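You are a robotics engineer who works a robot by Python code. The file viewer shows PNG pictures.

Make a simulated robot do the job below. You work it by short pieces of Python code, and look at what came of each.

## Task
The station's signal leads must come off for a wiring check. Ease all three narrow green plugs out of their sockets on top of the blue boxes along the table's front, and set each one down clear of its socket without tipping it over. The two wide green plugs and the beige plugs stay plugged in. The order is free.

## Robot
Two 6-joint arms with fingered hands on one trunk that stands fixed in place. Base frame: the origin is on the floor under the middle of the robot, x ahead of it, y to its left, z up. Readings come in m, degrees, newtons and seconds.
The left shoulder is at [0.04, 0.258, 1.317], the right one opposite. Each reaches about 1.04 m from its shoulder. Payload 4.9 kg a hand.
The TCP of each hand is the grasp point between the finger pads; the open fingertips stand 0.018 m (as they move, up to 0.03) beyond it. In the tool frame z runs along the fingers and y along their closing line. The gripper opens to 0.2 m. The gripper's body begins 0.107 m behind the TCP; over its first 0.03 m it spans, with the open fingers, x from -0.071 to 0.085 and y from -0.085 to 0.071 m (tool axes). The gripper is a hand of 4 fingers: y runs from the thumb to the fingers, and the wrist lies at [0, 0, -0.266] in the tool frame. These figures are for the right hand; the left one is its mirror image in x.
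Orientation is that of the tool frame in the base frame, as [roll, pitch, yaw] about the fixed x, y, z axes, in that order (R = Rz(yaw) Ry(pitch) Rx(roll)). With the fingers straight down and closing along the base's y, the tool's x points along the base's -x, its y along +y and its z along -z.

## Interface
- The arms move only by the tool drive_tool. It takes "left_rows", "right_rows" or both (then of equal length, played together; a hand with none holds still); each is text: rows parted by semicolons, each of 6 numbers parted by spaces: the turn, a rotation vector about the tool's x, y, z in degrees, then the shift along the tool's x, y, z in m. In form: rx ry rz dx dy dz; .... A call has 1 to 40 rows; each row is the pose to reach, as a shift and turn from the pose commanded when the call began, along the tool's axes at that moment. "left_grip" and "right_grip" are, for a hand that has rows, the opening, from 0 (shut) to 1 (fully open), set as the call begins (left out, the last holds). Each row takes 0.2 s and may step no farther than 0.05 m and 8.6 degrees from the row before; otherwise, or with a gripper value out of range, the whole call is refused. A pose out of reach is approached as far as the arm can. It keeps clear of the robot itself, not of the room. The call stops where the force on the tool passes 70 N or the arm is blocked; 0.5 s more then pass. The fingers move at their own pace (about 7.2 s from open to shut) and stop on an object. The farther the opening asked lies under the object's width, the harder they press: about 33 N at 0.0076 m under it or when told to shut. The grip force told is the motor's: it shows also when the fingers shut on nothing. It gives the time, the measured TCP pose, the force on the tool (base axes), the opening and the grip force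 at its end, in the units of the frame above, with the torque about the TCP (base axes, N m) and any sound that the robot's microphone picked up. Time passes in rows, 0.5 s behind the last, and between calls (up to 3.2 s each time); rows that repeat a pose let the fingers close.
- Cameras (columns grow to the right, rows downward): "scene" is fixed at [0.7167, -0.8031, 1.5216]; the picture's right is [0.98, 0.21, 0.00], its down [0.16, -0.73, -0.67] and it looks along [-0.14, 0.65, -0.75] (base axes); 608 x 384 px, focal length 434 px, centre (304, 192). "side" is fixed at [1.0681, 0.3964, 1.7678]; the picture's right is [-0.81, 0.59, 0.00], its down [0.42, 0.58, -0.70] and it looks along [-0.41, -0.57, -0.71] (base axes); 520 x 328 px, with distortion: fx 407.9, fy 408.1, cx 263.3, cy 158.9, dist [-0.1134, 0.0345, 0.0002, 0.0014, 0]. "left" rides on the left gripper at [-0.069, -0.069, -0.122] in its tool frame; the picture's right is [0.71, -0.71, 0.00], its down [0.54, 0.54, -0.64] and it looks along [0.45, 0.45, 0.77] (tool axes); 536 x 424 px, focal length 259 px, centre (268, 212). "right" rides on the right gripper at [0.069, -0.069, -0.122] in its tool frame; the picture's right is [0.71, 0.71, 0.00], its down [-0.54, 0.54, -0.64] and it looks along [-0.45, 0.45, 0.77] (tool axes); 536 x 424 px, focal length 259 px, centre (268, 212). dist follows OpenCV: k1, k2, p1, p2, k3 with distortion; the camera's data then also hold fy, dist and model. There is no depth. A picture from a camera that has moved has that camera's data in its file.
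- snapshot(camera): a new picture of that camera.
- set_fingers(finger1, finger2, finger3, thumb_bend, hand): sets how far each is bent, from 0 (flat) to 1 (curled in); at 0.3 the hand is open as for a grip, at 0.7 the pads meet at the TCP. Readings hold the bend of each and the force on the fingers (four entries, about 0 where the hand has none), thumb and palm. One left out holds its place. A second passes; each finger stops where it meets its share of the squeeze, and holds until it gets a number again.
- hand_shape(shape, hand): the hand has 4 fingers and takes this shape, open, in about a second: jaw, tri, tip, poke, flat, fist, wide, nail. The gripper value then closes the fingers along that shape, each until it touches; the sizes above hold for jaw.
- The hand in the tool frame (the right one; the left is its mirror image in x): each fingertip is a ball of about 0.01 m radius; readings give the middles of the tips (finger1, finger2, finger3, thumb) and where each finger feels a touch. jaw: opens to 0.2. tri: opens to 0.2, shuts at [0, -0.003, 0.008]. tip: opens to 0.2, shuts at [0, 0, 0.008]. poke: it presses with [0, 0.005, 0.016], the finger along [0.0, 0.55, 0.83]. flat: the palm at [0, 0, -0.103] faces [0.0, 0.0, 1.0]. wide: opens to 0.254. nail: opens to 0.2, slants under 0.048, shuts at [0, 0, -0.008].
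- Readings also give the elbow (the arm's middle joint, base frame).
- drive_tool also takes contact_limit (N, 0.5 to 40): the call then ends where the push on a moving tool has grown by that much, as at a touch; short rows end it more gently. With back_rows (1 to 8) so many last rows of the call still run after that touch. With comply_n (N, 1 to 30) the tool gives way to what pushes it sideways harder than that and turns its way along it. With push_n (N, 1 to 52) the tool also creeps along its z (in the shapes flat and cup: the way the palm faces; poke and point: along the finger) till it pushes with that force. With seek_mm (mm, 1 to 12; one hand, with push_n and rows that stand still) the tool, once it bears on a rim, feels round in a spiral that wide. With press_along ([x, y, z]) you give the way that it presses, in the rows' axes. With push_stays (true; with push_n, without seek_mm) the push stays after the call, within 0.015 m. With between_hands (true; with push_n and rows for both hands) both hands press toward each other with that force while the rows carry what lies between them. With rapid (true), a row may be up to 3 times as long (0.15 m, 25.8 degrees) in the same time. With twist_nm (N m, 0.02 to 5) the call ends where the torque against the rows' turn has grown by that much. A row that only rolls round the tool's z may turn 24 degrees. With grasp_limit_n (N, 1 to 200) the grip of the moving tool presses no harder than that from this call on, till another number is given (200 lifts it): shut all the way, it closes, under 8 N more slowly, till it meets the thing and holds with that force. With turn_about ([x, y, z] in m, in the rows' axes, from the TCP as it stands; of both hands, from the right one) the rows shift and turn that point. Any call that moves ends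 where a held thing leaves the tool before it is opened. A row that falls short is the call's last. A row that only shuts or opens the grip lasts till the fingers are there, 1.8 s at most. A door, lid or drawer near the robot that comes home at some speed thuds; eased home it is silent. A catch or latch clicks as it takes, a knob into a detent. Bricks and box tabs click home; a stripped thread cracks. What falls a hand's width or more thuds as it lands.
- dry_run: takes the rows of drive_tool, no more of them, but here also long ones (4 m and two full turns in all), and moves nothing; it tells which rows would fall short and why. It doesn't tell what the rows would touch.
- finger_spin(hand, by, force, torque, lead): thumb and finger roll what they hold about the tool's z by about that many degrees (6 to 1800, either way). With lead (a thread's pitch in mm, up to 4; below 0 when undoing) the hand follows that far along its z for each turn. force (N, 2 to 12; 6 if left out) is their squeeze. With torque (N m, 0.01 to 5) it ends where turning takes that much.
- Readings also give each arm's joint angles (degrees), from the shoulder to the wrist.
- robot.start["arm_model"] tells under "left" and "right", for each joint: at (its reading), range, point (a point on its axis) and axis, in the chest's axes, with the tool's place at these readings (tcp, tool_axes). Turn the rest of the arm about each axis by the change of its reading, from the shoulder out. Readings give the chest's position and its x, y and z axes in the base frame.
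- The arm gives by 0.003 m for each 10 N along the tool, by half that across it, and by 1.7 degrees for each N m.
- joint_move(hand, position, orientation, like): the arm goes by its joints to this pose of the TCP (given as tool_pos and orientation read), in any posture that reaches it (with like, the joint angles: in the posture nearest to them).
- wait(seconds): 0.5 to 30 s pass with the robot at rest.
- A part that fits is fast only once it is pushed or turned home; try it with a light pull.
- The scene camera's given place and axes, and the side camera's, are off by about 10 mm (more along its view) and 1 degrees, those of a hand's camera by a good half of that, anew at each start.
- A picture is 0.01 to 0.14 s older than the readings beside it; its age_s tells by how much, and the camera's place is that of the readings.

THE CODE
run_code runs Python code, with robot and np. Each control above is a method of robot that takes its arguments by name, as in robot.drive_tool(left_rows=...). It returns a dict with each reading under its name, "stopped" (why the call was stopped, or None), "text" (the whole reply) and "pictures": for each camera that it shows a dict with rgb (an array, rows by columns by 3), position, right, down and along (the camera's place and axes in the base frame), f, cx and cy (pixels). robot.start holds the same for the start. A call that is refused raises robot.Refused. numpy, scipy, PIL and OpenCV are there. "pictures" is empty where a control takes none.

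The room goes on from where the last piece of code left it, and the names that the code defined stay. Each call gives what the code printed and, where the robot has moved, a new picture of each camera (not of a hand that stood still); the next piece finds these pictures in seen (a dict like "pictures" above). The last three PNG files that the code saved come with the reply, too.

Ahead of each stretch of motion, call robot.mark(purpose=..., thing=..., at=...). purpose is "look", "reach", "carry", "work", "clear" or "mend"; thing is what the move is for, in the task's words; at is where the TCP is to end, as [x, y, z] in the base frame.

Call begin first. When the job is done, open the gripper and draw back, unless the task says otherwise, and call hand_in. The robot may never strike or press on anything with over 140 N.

Request:
begin()

```text
The code runs in /workdir/runs/start0.
clock: 0.0
left_tool_pos: [0.7212, 0.0456, 1.0592]
left_orientation: [180.0, 0.1, 158.0]
left_ft_force: [0.0, 0.0, 0.5]
left_ft_torque: [-0.01, -0.02, 0.01]
left_grip_width: 0.1997
left_gripper_force: 0.1
left_shape: jaw
left_bend: [0.3, 0.3, 0.3, 0.3]
left_finger forces: [0.0, 0.0, 0.1, 0.0, 0.0, 0.1]
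left_fingertips: [[-0.1105, 0.0003, 0.008], [0.0003, 0.11, 0.0079], [0.1095, 0.0001, 0.0081], [0.0001, -0.1106, 0.0081]]
left_joint angles: [60.2, -20.0, 0.0, 55.9, 59.7, -160.2, 151.2]
left_elbow: [0.3615, 0.1305, 1.1685]
right_tool_pos: [0.4948, -0.564, 1.0276]
right_orientation: [179.9, 0.0, 158.0]
right_ft_force: [-0.2, 0.1, 0.7]
right_ft_torque: [0.01, -0.04, 0.03]
right_grip_width: 0.1999
right_gripper_force: 0.1
right_shape: jaw
right_bend: [0.3, 0.3, 0.3, 0.3]
right_finger forces: [0.0, 0.1, 0.1, 0.0, 0.0, 0.0]
right_fingertips: [[0.1086, 0.0002, 0.0082], [-0.0008, 0.1088, 0.0075], [-0.1086, 0.0, 0.0075], [-0.0002, -0.1097, 0.0077]]
right_joint angles: [-21.8, 115.7, 0.0, 99.8, -89.5, 75.7, 100.6]
right_elbow: [0.1319, -0.5964, 1.4549]
chest position: [0.0002, -0.0001, 1.3167]
chest axes: [[1.0, 0.0, 0.0], [0.0, 1.0, 0.0], [0.0, 0.0, 1.0]]
at 0 s; pictures: scene, right, left, side
```

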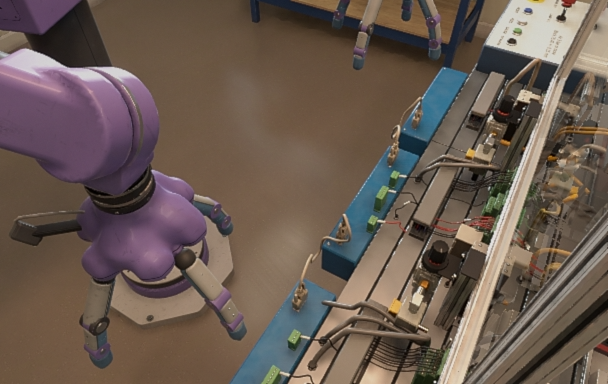

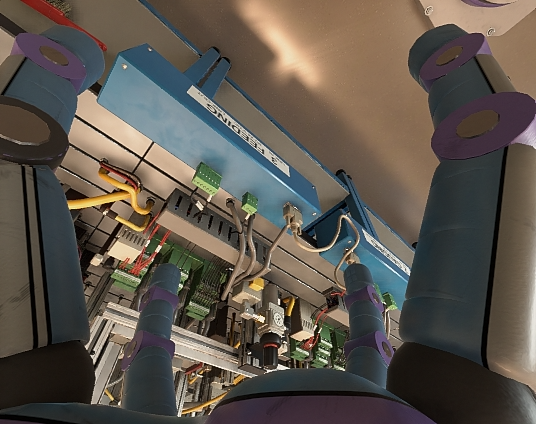

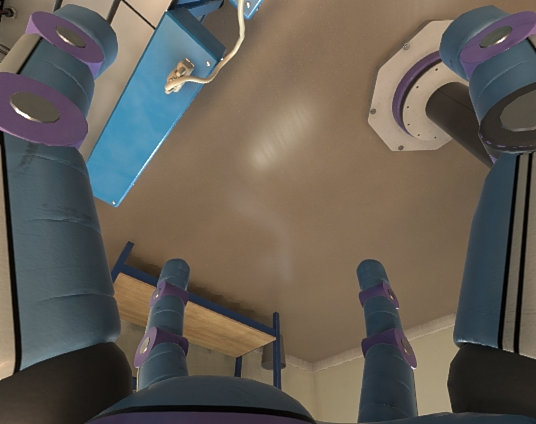

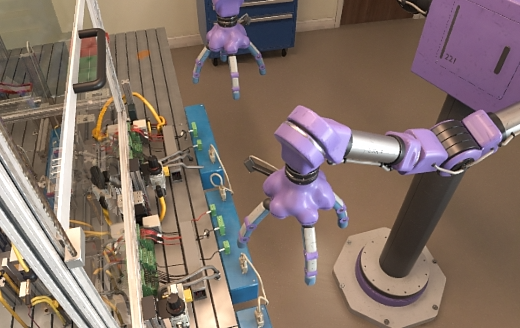

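```python
import numpy as np, cv2
from PIL import Image
S=robot.start
print(S.keys())
P0=S['pictures']
for k,v in P0.items():
    print(k,{a:(b if a!='rgb' else b.shape) for a,b in v.items()})
print(S['arm_model'])
def crop(p,box,sc,name):
    im=Image.fromarray(np.asarray(p['rgb']).astype(np.uint8)).crop(box)
    im=im.resize((im.width*sc,im.height*sc),Image.BICUBIC); im.save(name)
crop(P0['scene'],(230,130,470,384),5,'a.png')
crop(P0['side'],(140,90,290,300),6,'b.png')
crop(P0['right'],(150,120,420,340),5,'c.png')
```

```text
dict_keys(['stopped', 'text', 'clock', 'left_tool_pos', 'left_orientation', 'left_ft_force', 'left_ft_torque', 'left_grip_width', 'left_gripper_force', 'left_shape', 'left_bend', 'left_finger forces', 'left_fingertips', 'left_joint angles', 'left_elbow', 'right_tool_pos', 'right_orientation', 'right_ft_force', 'right_ft_torque', 'right_grip_width', 'right_gripper_force', 'right_shape', 'right_bend', 'right_finger forces', 'right_fingertips', 'right_joint angles', 'right_elbow', 'chest position', 'chest axes', 'pictures', 'arm_model'])
scene {'position': array([ 0.7167, -0.8031,  1.5216]), 'right': array([0.977 , 0.2134, 0.    ]), 'down': array([ 0.1592, -0.7291, -0.6657]), 'along': array([-0.1421,  0.6503, -0.7462]), 'f': 434.3, 'cx': 304.0, 'cy': 192.0, 'age_s': 0.1, 'rgb': (384, 608, 3)}
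right {'position': array([ 0.4032, -0.6005,  1.1497]), 'right': array([-0.3913,  0.9203,  0.0017]), 'down': array([0.7058, 0.2989, 0.6422]), 'along': array([ 0.5905,  0.2525, -0.7666]), 'f': 259.4, 'cx': 268.0, 'cy': 212.0, 'age_s': 0.037, 'rgb': (424, 536, 3)}
left {'position': array([ 0.7566, -0.0444,  1.181 ]), 'right': array([-0.9211, -0.3893, -0.0026]), 'down': array([-0.2995,  0.7044,  0.6436]), 'along': array([-0.2487,  0.5936, -0.7654]), 'f': 259.4, 'cx': 268.0, 'cy': 212.0, 'age_s': 0.035, 'rgb': (424, 536, 3)}
side {'position': array([1.0681, 0.3964, 1.7678]), 'right': array([-0.8101,  0.5863,  0.    ]), 'down': array([ 0.4183,  0.5779, -0.7008]), 'along': array([-0.4109, -0.5677, -0.7134]), 'f': 407.9, 'cx': 263.3, 'cy': 158.9, 'fy': 408.1, 'dist': array([-0.1134,  0.0345,  0.0002,  0.0014,  0.    ]), 'model': 'radial', 'age_s': 0.094, 'rgb': (328, 520, 3)}
{'left': {'at': [60.22, -20.05, 0.0, 55.89, 59.7, -160.23, 151.23], 'range': [[-66.0, 170.0], [-23.0, 147.0], [0.0, 0.0], [2.0, 144.0], [-164.0, 164.0], [-164.0, 164.0], [-172.0, 172.0]], 'point': [[0.04, 0.1816, 0.0], [0.04, 0.2581, 0.0], [0.1313, 0.2197, -0.0522], [0.3605, 0.1302, -0.1457], [0.4841, 0.0964, -0.1161], [0.719, 0.0444, 0.0075], [0.7191, 0.0444, -0.0475]], 'axis': [[0.0, -1.0, 0.0], [0.4967, 0.0, 0.8679], [0.0, 0.0, 0.0], [-0.2975, -0.9394, 0.1702], [-0.8685, 0.1922, -0.4569], [-0.8608, -0.1021, 0.4986], [-0.0018, -0.0005, 1.0]], 'slides': [False, False, False, False, False, False, False], 'tcp': [0.7195, 0.0446, -0.2582], 'tool_axes': [[-0.9271, 0.3749, -0.0014], [0.3749, 0.9271, 0.0011], [0.0018, 0.0005, -1.0]]}, 'right': {'at': [-21.83, 115.72, 0.0, 99.82, -89.5, 75.72, 100.56], 'range': [[-66.0, 170.0], [-23.0, 147.0], [0.0, 0.0], [2.0, 144.0], [-164.0, 164.0], [-164.0, 164.0], [-172.0, 172.0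]], 'point': [[0.04, -0.1817, 0.0], [0.04, -0.2581, 0.0], [0.0581, -0.359, 0.0451], [0.1306, -0.5943, 0.1381], [0.254, -0.6038, 0.0937], [0.494, -0.5623, -0.024], [0.494, -0.5623, -0.079]], 'axis': [[0.0, -1.0, 0.0], [-0.9283, 0.0, 0.3718], [0.0, 0.0, 0.0], [0.335, 0.4339, 0.8364], [0.8872, 0.1537, -0.435], [0.1715, 0.8488, -0.5001], [0.0001, 0.0001, -1.0]], 'slides': [False, False, False, False, False, False, False], 'tcp': [0.494, -0.5623, -0.2897], 'tool_axes': [[-0.9273, 0.3744, 0.0], [0.3744, 0.9273, 0.0001], [0.0001, 0.0001, -1.0]]}}
at 0 s; pictures: a.png, b.png, c.png
```

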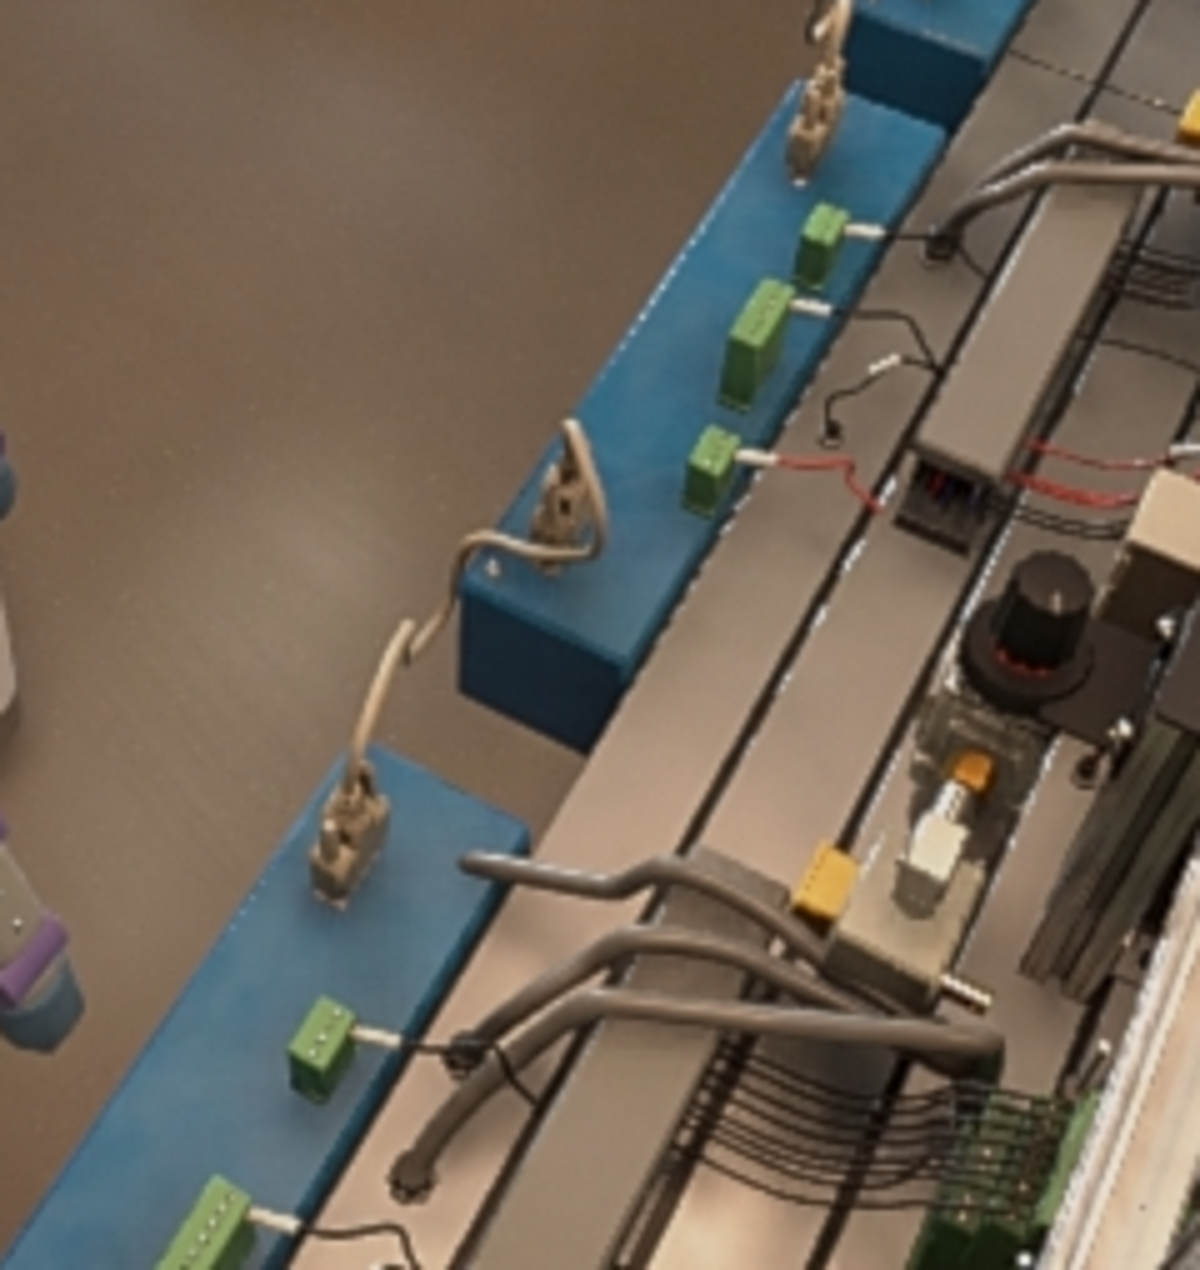

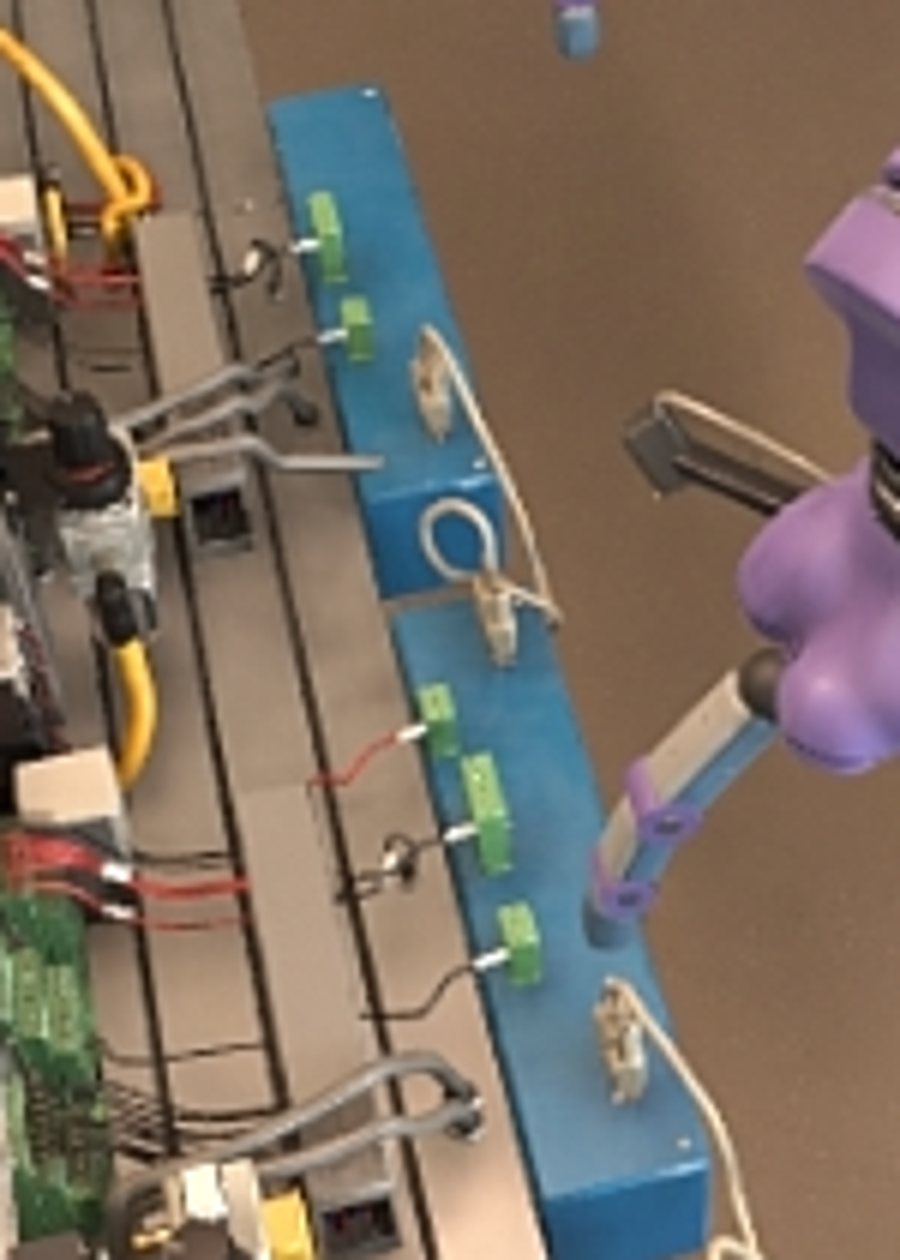

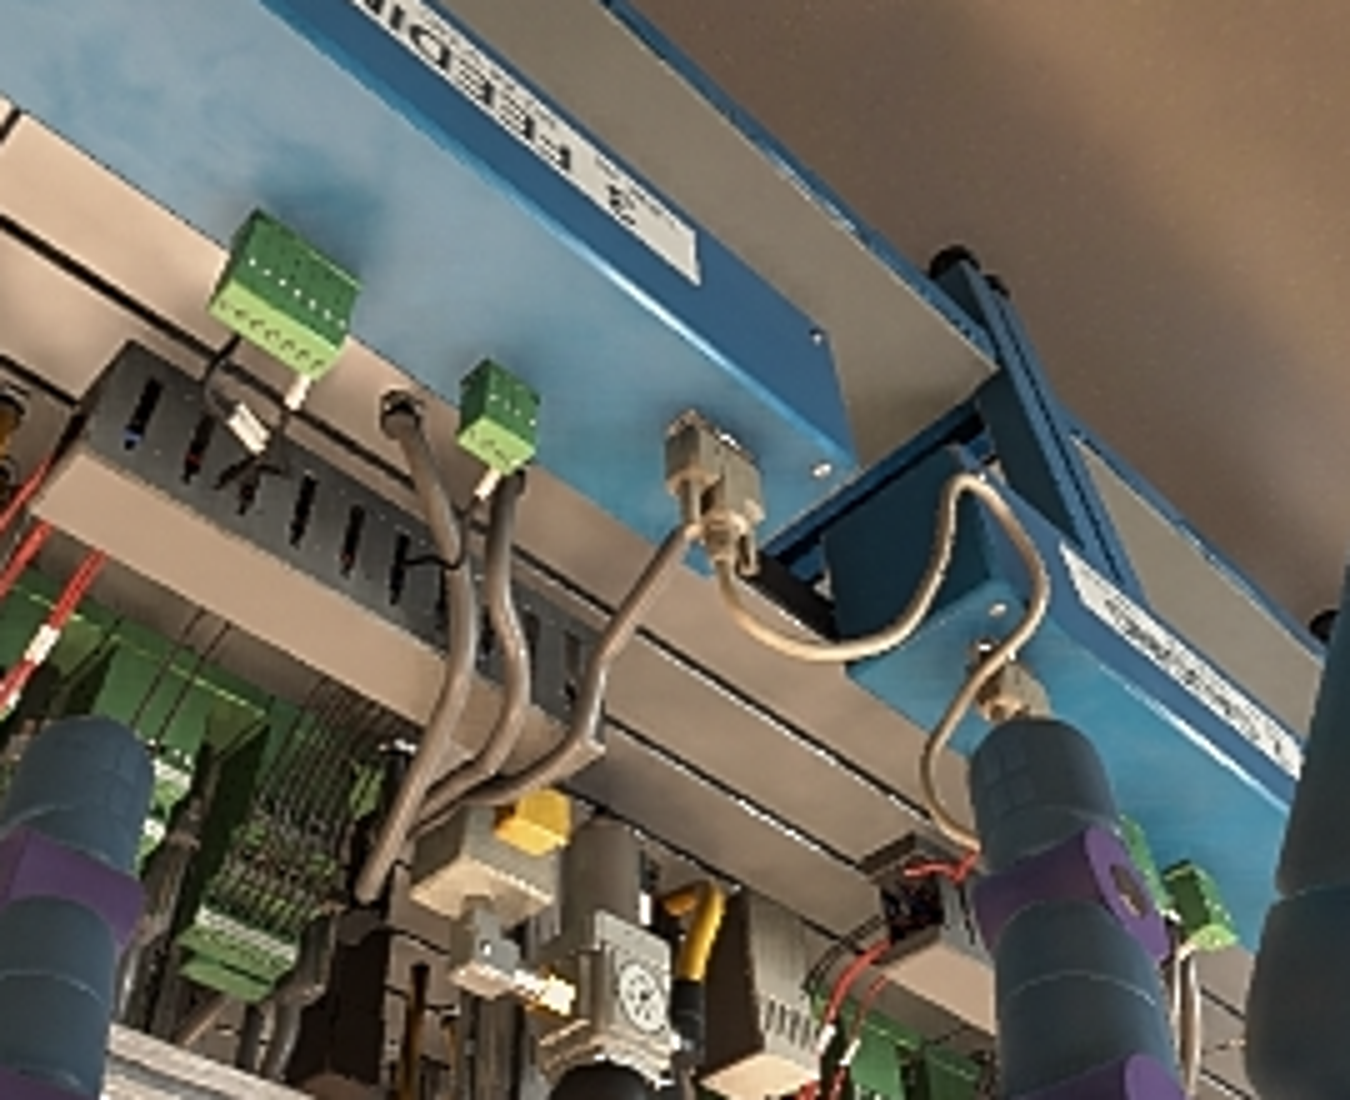

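```python
from scipy.spatial.transform import Rotation as Rot
from scipy.optimize import least_squares
def ray(p,u,v):
    if 'dist' in p:
        K=np.array([[p['f'],0,p['cx']],[0,p['fy'],p['cy']],[0,0,1]])
        x,y=cv2.undistortPoints(np.array([[[u,v]]],float),K,np.array(p['dist']))[0,0]
    else: x,y=(u-p['cx'])/p['f'],(v-p['cy'])/p['f']
    d=x*p['right']+y*p['down']+p['along']
    return np.array(p['position']),d/np.linalg.norm(d)
def proj(p,X):
    X=np.atleast_2d(X)-p['position']
    x=X@p['right']/(X@p['along']); y=X@p['down']/(X@p['along'])
    if 'dist' in p:
        k1,k2,p1,p2,k3=p['dist']; r2=x*x+y*y; k=1+k1*r2+k2*r2*r2
        x,y=x*k+2*p1*x*y+p2*(r2+2*x*x), y*k+p1*(r2+2*y*y)+2*p2*x*y
    return np.squeeze(np.c_[p['cx']+p['f']*x,p['cy']+p.get('fy',p['f'])*y])
def tri(obs):
    A=np.zeros((3,3));b=np.zeros(3)
    for p,u,v in obs:
        o,d=ray(p,u,v);M=np.eye(3)-np.outer(d,d);A+=M;b+=M@o
    X=np.linalg.solve(A,b)
    return X,[np.round(proj(p,X)-[u,v],1) for p,u,v in obs]
sc=lambda x,y:(P0['scene'],230+x/5,130+y/5)
si=lambda x,y:(P0['side'],140+x/6,90+y/6)
ri=lambda x,y:(P0['right'],150+x/5,120+y/5)
np.set_printoptions(precision=4,suppress=True)
print('A',tri([sc(323,1030),si(355,312),ri(497,447)]))
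print('A ss',tri([sc(323,1030),si(355,312)]))
print('B',tri([sc(713,449),si(436,700)]))
print('W2',tri([sc(762,313),si(481,786)]))
print('C',tri([sc(823,224),si(518,921),ri(1211,935)]))
print('W1',tri([sc(205,1230),si(324,218),ri(272,327)]))
def avg(cam,n=8):
    ps=[robot.snapshot(camera=cam)['pictures'][cam] for i in range(n)]
    p=dict(ps[0]); p['rgb']=np.mean([q['rgb'].astype(float) for q in ps],0).round().astype(np.uint8); return p
PA={c:avg(c) for c in ['scene','side','right','left']}
for c in PA: print(PA[c]['position'],PA[c]['along'])
crop(PA['scene'],(0,0,608,384),3,'a.png')
crop(PA['side'],(0,0,520,328),3,'b.png')
crop(PA['right'],(0,0,536,424),3,'c.png')
```

```text
A (array([ 0.6494, -0.526 ,  0.8428]), [array([5.3, 5.2]), array([ 3.7, -1.1]), array([0.2, 1.9])])
A ss (array([ 0.6512, -0.5247,  0.8465]), [array([6.5, 3.6]), array([ 3.3, -1.5])])
B (array([ 0.7508, -0.2642,  0.8478]), [array([7.3, 3.4]), array([ 5.1, -2.2])])
W2 (array([ 0.7629, -0.2006,  0.8606]), [array([7.5, 3.4]), array([ 5.6, -2.4])])
C (array([ 0.7841, -0.1366,  0.8473]), [array([6.9, 4.9]), array([ 5.9, -2.3]), array([1.2, 1.4])])
W1 (array([ 0.6285, -0.5987,  0.85  ]), [array([4.4, 6.7]), array([ 3.4, -1. ]), array([1.5, 3.1])])
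[ 0.7167 -0.8031  1.5216] [-0.1421  0.6503 -0.7462]
[1.0681 0.3964 1.7678] [-0.4109 -0.5677 -0.7134]
[ 0.4032 -0.6005  1.1497] [ 0.5905  0.2525 -0.7666]
[ 0.7566 -0.0444  1.181 ] [-0.2487  0.5936 -0.7654]
at 0 s; pictures: a.png, b.png, c.png
```

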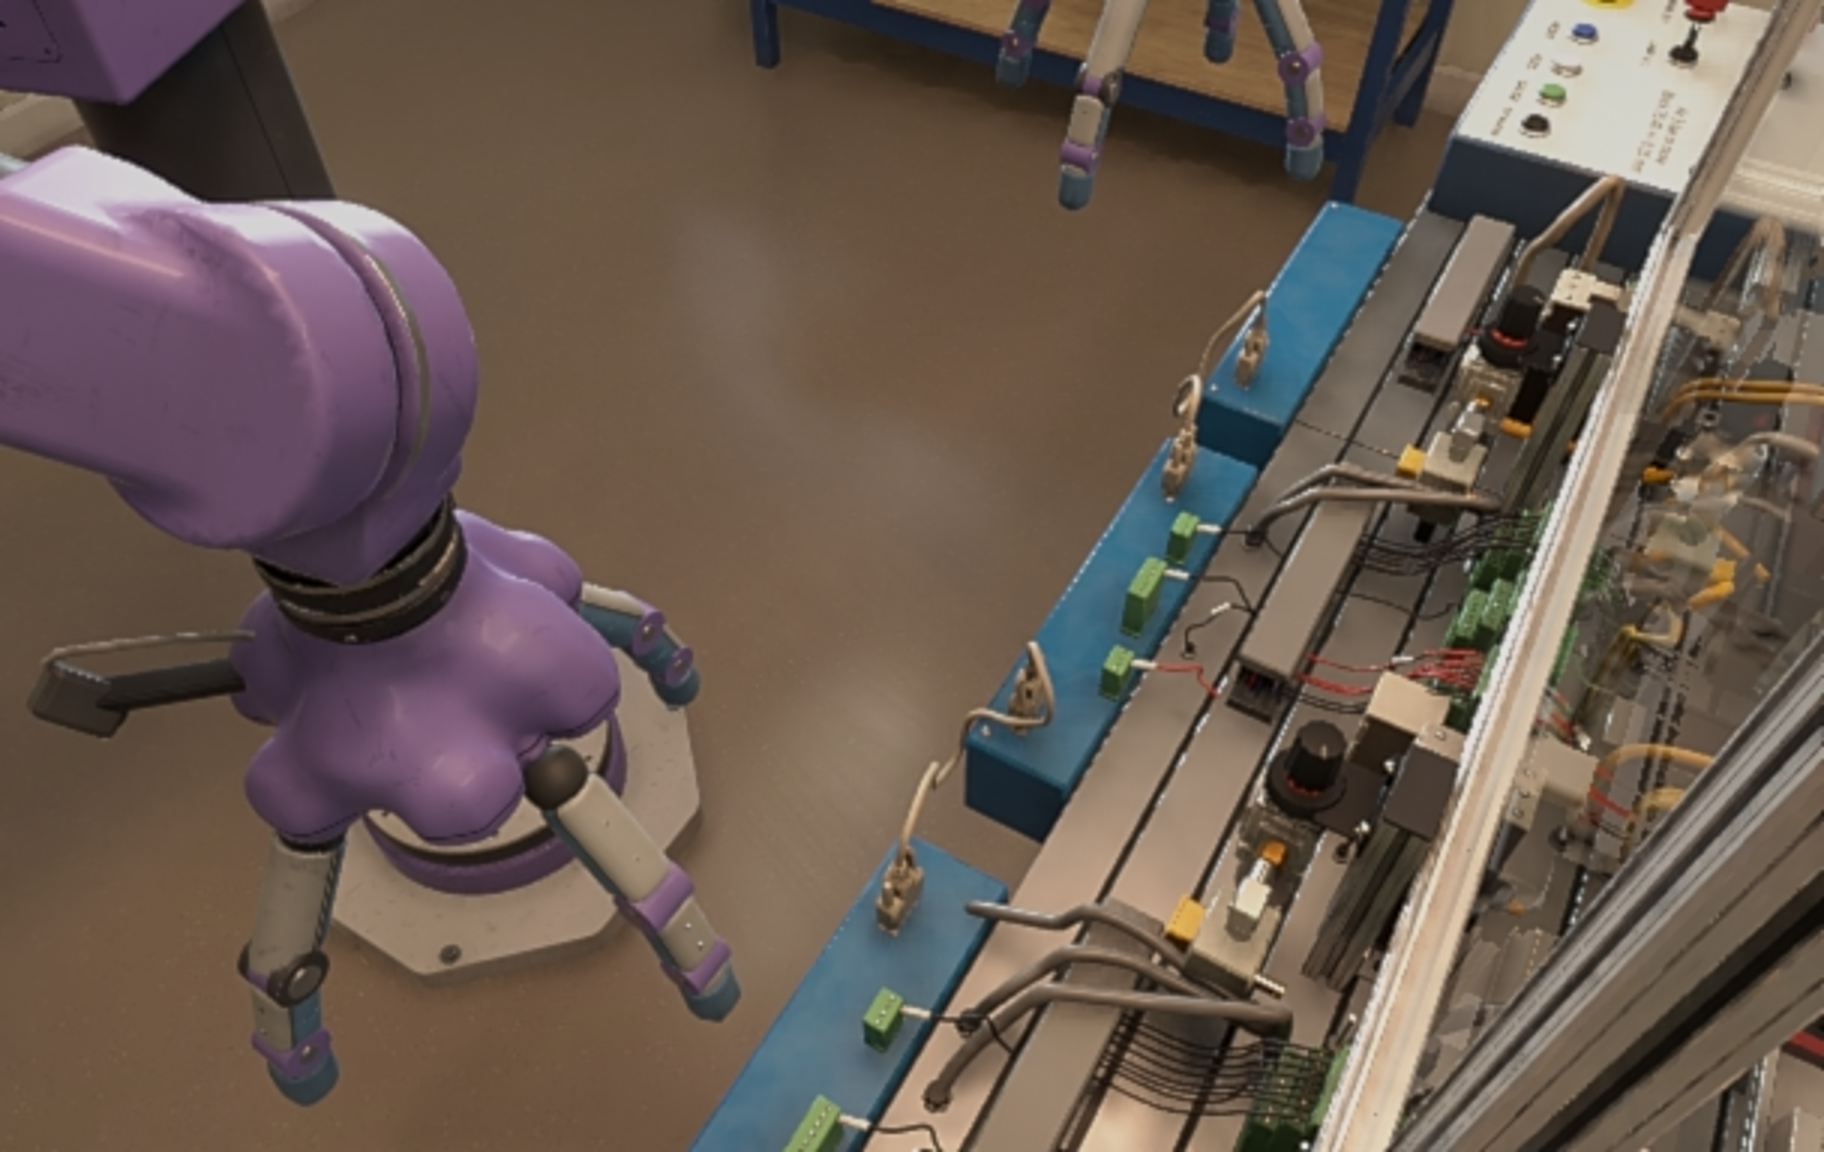

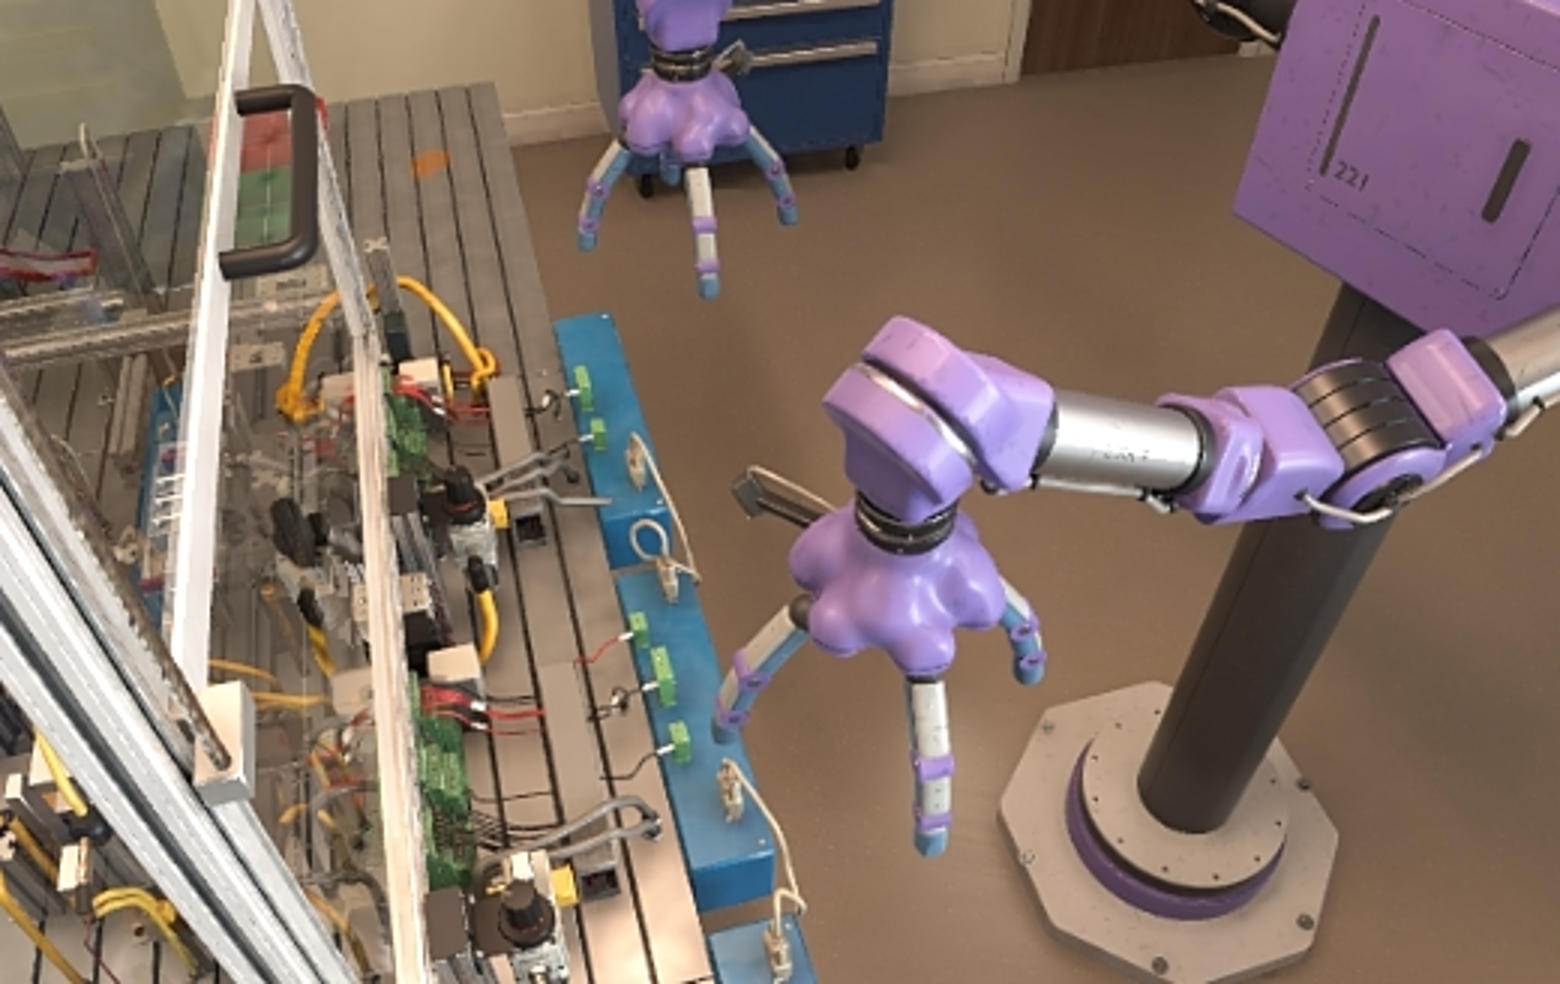

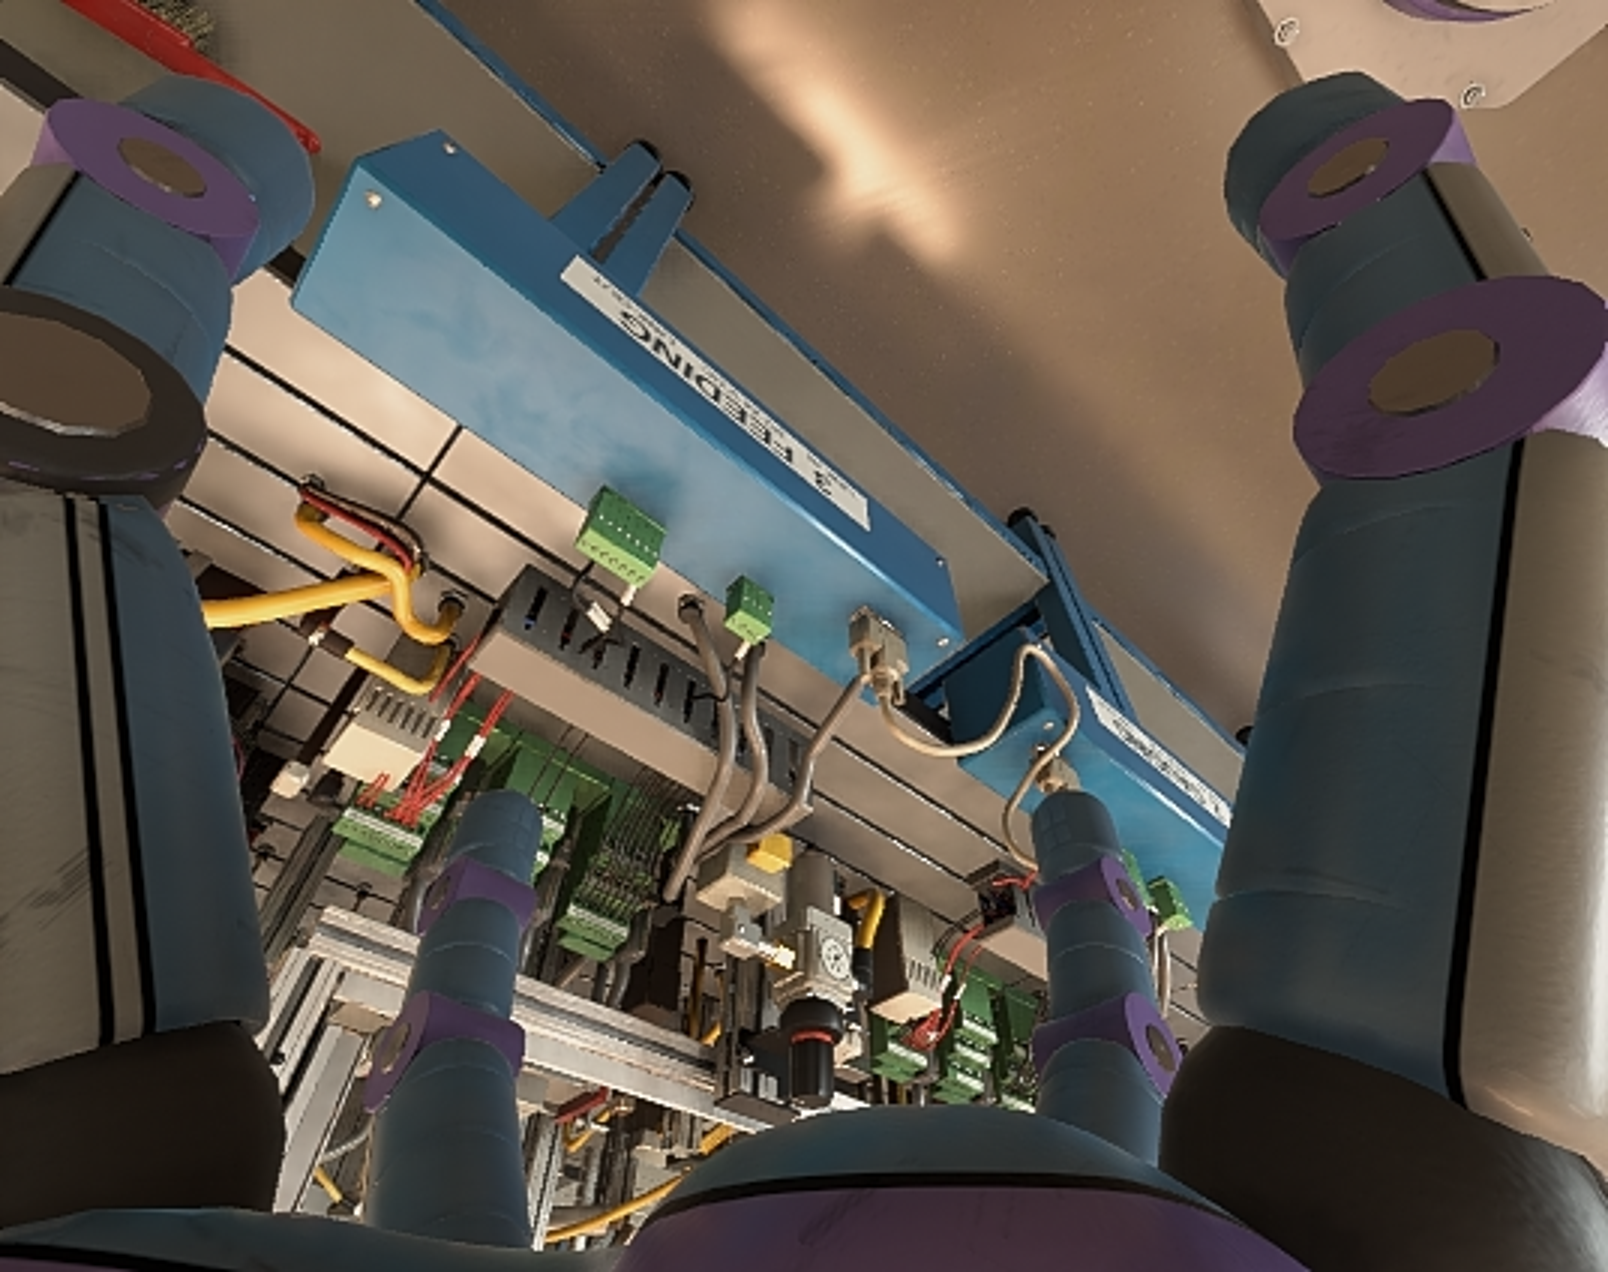

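```python
from PIL import ImageDraw
def tiles(items,name,r=14,s=12,cols=5):
    W=2*r*s; rows=(len(items)+cols-1)//cols
    out=Image.new('RGB',(W*min(cols,len(items)),W*rows))
    for i,(lab,p,u,v) in enumerate(items):
        u0,v0=int(round(u))-r,int(round(v))-r
        im=Image.fromarray(p['rgb']).crop((u0,v0,u0+2*r,v0+2*r)).resize((W,W),Image.BICUBIC)
        d=ImageDraw.Draw(im)
        x,y=(u-u0)*s,(v-v0)*s
        d.line([x-6,y,x+6,y],fill='red');d.line([x,y-6,x,y+6],fill='red')
        d.text((3,3),f'{lab} {u:.1f},{v:.1f}',fill='yellow')
        d.rectangle([0,0,W-1,W-1],outline='white')
        out.paste(im,((i%cols)*W,(i//cols)*W))
    out.save(name)
def pose(r,h): return np.array(r[h+'_tool_pos']),Rot.from_euler('xyz',r[h+'_orientation'],degrees=True).as_matrix()
tips={}
for h in['left','right']:
    t,R=pose(S,h)
    for i,f in enumerate(S[h+'_fingertips']): tips[h[0]+str(i)]=t+R@np.array(f)
it=[]
for c in ['scene','side']:
    for k,X in tips.items():
        it.append((c+k,PA[c],*proj(PA[c],X)))
tiles(it,'a.png',r=20,s=9,cols=4)
it=[]
for c in ['left','right']:
    for k,X in tips.items():
        if k[0]==c[0]: it.append((c+k,PA[c],*proj(PA[c],X)))
tiles(it,'b.png',r=45,s=4,cols=4)
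crop(PA['left'],(0,0,536,424),3,'c.png')
```

```text
at 0 s; pictures: a.png, b.png, c.png
```

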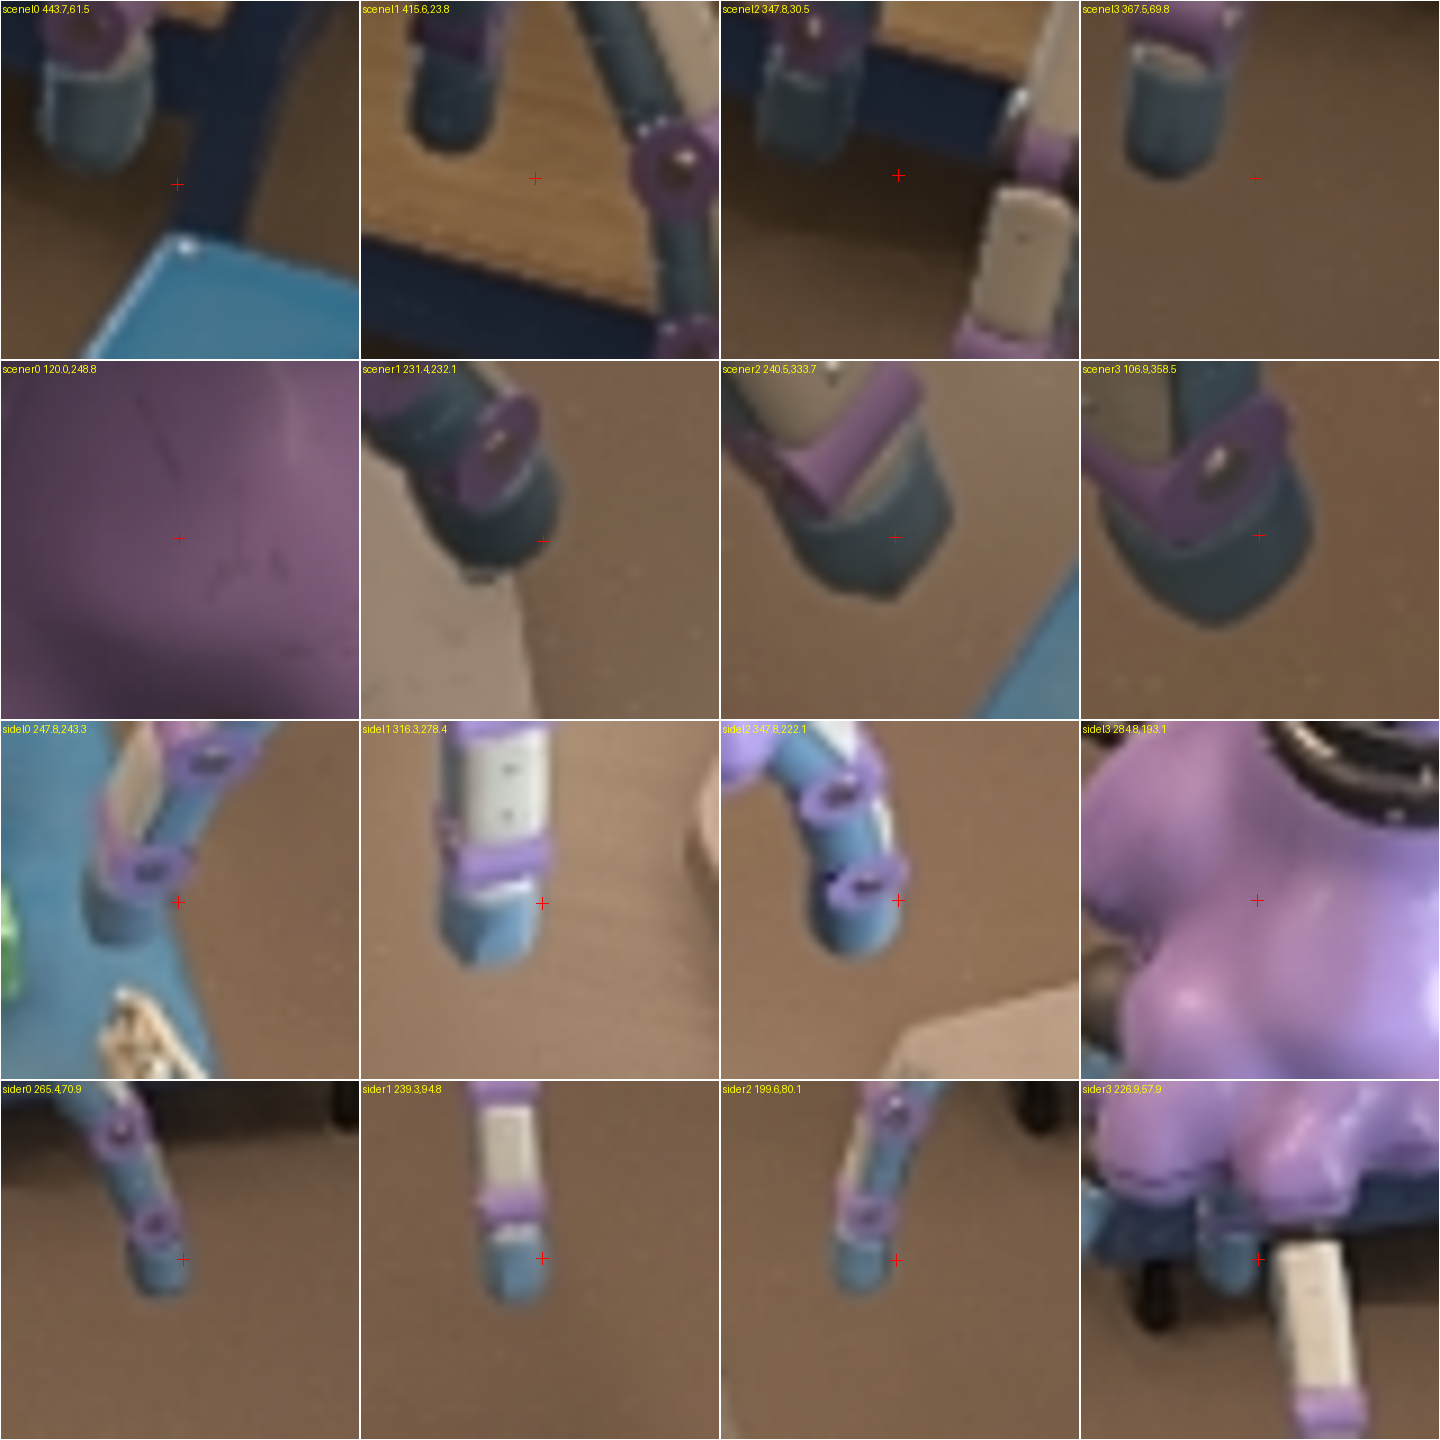

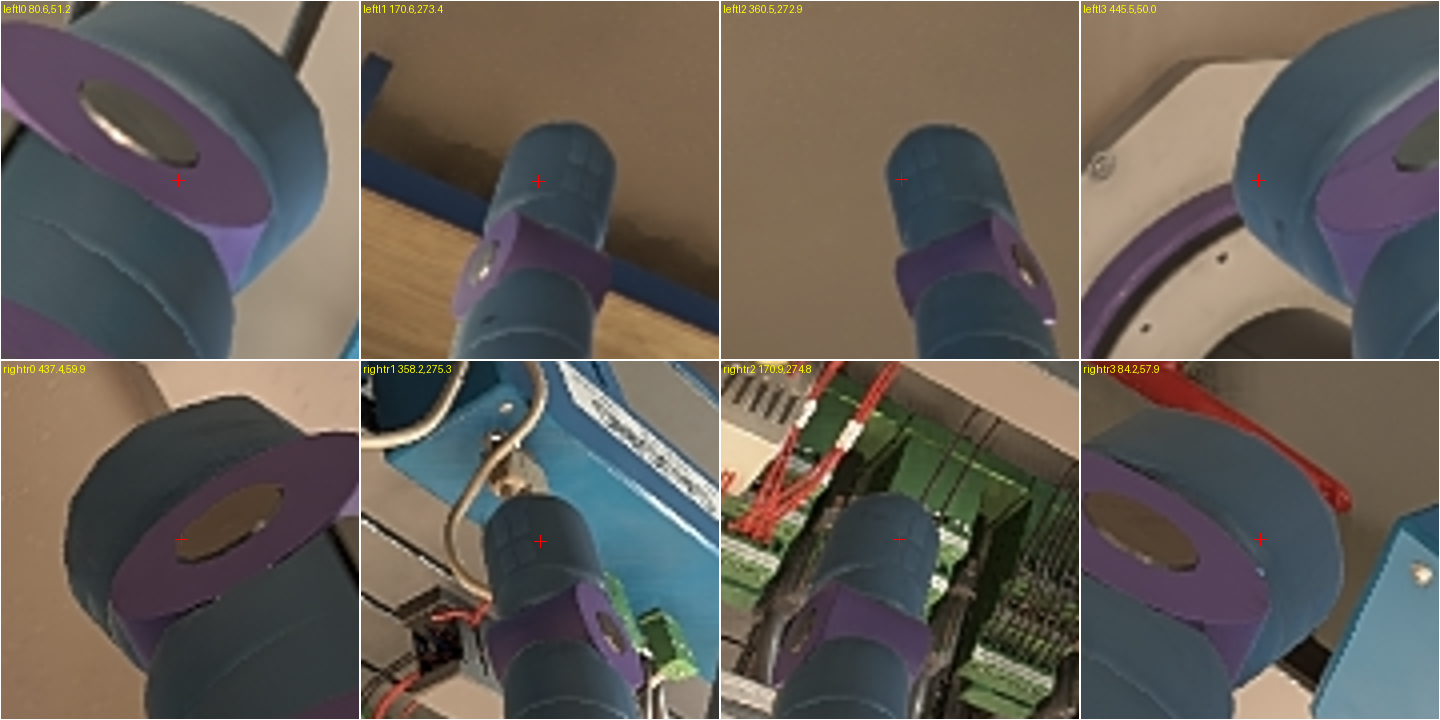

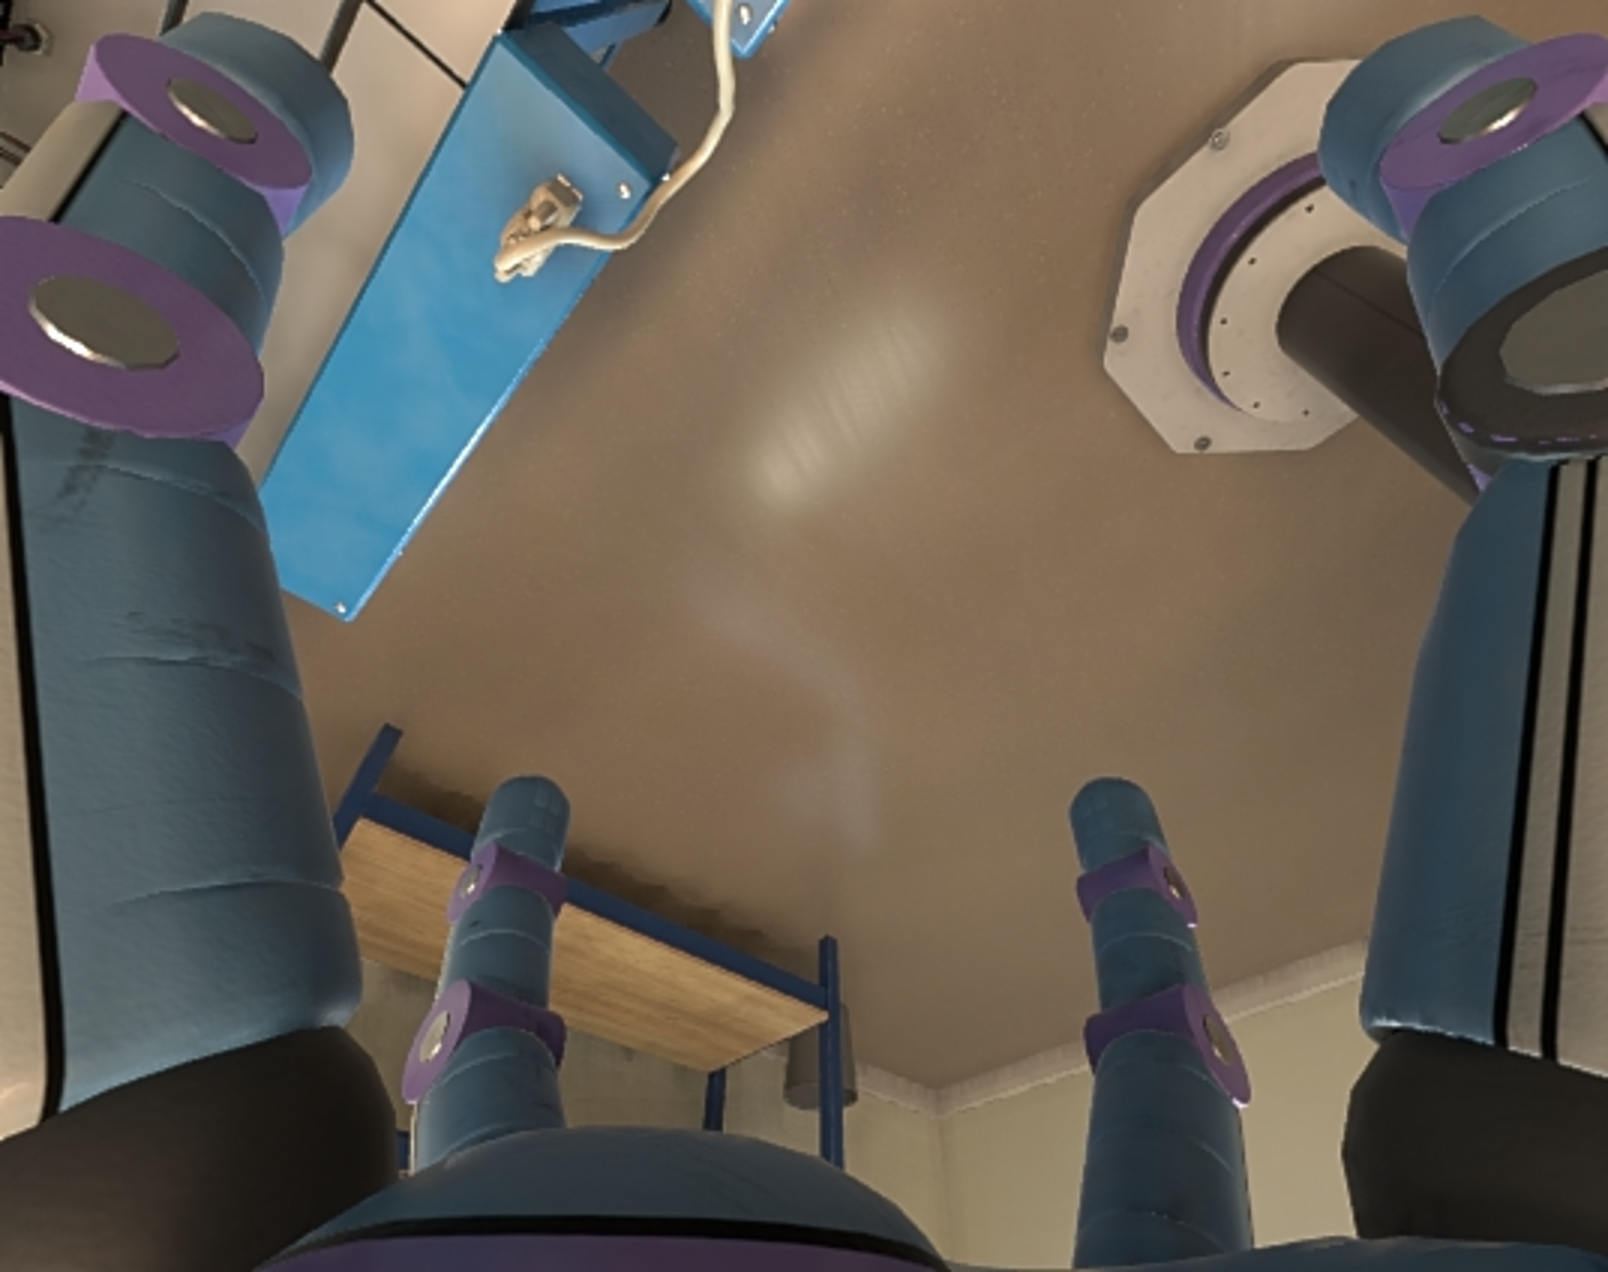

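```python
F={ 's1a':{'side':(604,317),'right':(374,200)},
's1b':{'side':(659,503),'right':(943,641)},
's2a':{'scene':(986,731),'right':(1049,726)},
's2b':{'side':(762,842),'left':(744,13)},
's3a':{'scene':(1213,387),'left':(625,189)},
's3b':{'scene':(1336,207),'left':(341,608)},
'b1':{'side':(1047,726),'scene':(449,954),'right':(1286,30)},
'b2':{'side':(1027,857),'left':(1219,138),'right':(1472,96)},
'b3':{'side':(1160,965),'left':(1120,333)},
'b4':{'side':(1305,922),'left':(1202,442)},
}
F={k:{c:(u/3,v/3) for c,(u,v) in d.items()} for k,d in F.items()}
for k,d in F.items(): print(k,tri([(PA[c],*uv) for c,uv in d.items()]))
def onz(p,u,v,z):
    o,d=ray(p,u,v); return o+d*(z-o[2])/d[2]
for k in ['b1','b2','b3','b4']:
    print(k,[(c,onz(PA[c],*uv,0.03)) for c,uv in F[k].items()])
tiles([(k+c,PA[c],*uv) for k,d in F.items() for c,uv in d.items()],'a.png',r=10,s=12,cols=6)
G={'A':{'scene':sc(323,1030)[1:],'side':si(355,312)[1:],'right':ri(497,447)[1:]},
'B':{'scene':sc(713,449)[1:],'side':si(436,700)[1:]},
'W2':{'scene':sc(762,313)[1:],'side':si(481,786)[1:]},
'C':{'scene':sc(823,224)[1:],'side':si(518,921)[1:],'right':ri(1211,935)[1:]},
'W1':{'scene':sc(205,1230)[1:],'side':si(324,218)[1:],'right':ri(272,327)[1:]}}
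tiles([(k+c,PA[c],*uv) for k,d in G.items() for c,uv in d.items()],'b.png',r=22,s=9,cols=4)
```

```text
s1a (array([ 0.5345, -0.7361,  0.8016]), [array([1.4, 0.7]), array([-4.5,  2. ])])
s1b (array([ 0.6469, -0.4148,  0.8052]), [array([2.2, 0.4]), array([-3.6,  1.9])])
s2a (array([ 0.6607, -0.3251,  0.8274]), [array([-0.1,  2.7]), array([2.5, 1.6])])
s2b (array([ 0.7812, -0.0301,  0.7903]), [array([ 2.6, -0. ]), array([-3.4, -6.4])])
s3a (array([0.7882, 0.0377, 0.8446]), [array([3.6, 0.1]), array([7.3, 2.8])])
s3b (array([0.8677, 0.2482, 0.8907]), [array([ 1.2, -0.6]), array([ 2.6, -0.5])])
b1 (array([ 0.182 , -0.2246,  0.2368]), [array([-6.5, -6.2]), array([ 31.5, -18.8]), array([  7.7, -44.1])])
b2 (array([ 0.3109, -0.0534,  0.2799]), [array([  7.5, -11.5]), array([-2.5, 18.3]), array([-36.6,  20.9])])
b3 (array([0.2014, 0.1368, 0.0335]), [array([ 2.3, -2.3]), array([-2.9, -1.6])])
b4 (array([-0.0155,  0.2242,  0.0468]), [array([ 1.7, -2.7]), array([-3. , -1.2])])
b1 [('side', array([ 0.0616, -0.2618,  0.03  ])), ('scene', array([ 0.0131, -0.2268,  0.03  ])), ('right', array([ 0.2249, -0.0788,  0.03  ]))]
b2 [('side', array([ 0.253 , -0.1067,  0.03  ])), ('left', array([ 0.2212, -0.1077,  0.03  ])), ('right', array([0.1857, 0.1718, 0.03  ]))]
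b3 [('side', array([0.2154, 0.1375, 0.03  ])), ('left', array([0.1838, 0.1381, 0.03  ]))]
b4 [('side', array([-0.0095,  0.226 ,  0.03  ])), ('left', array([-0.0443,  0.2273,  0.03  ]))]
at 0 s; pictures: a.png, b.png
```

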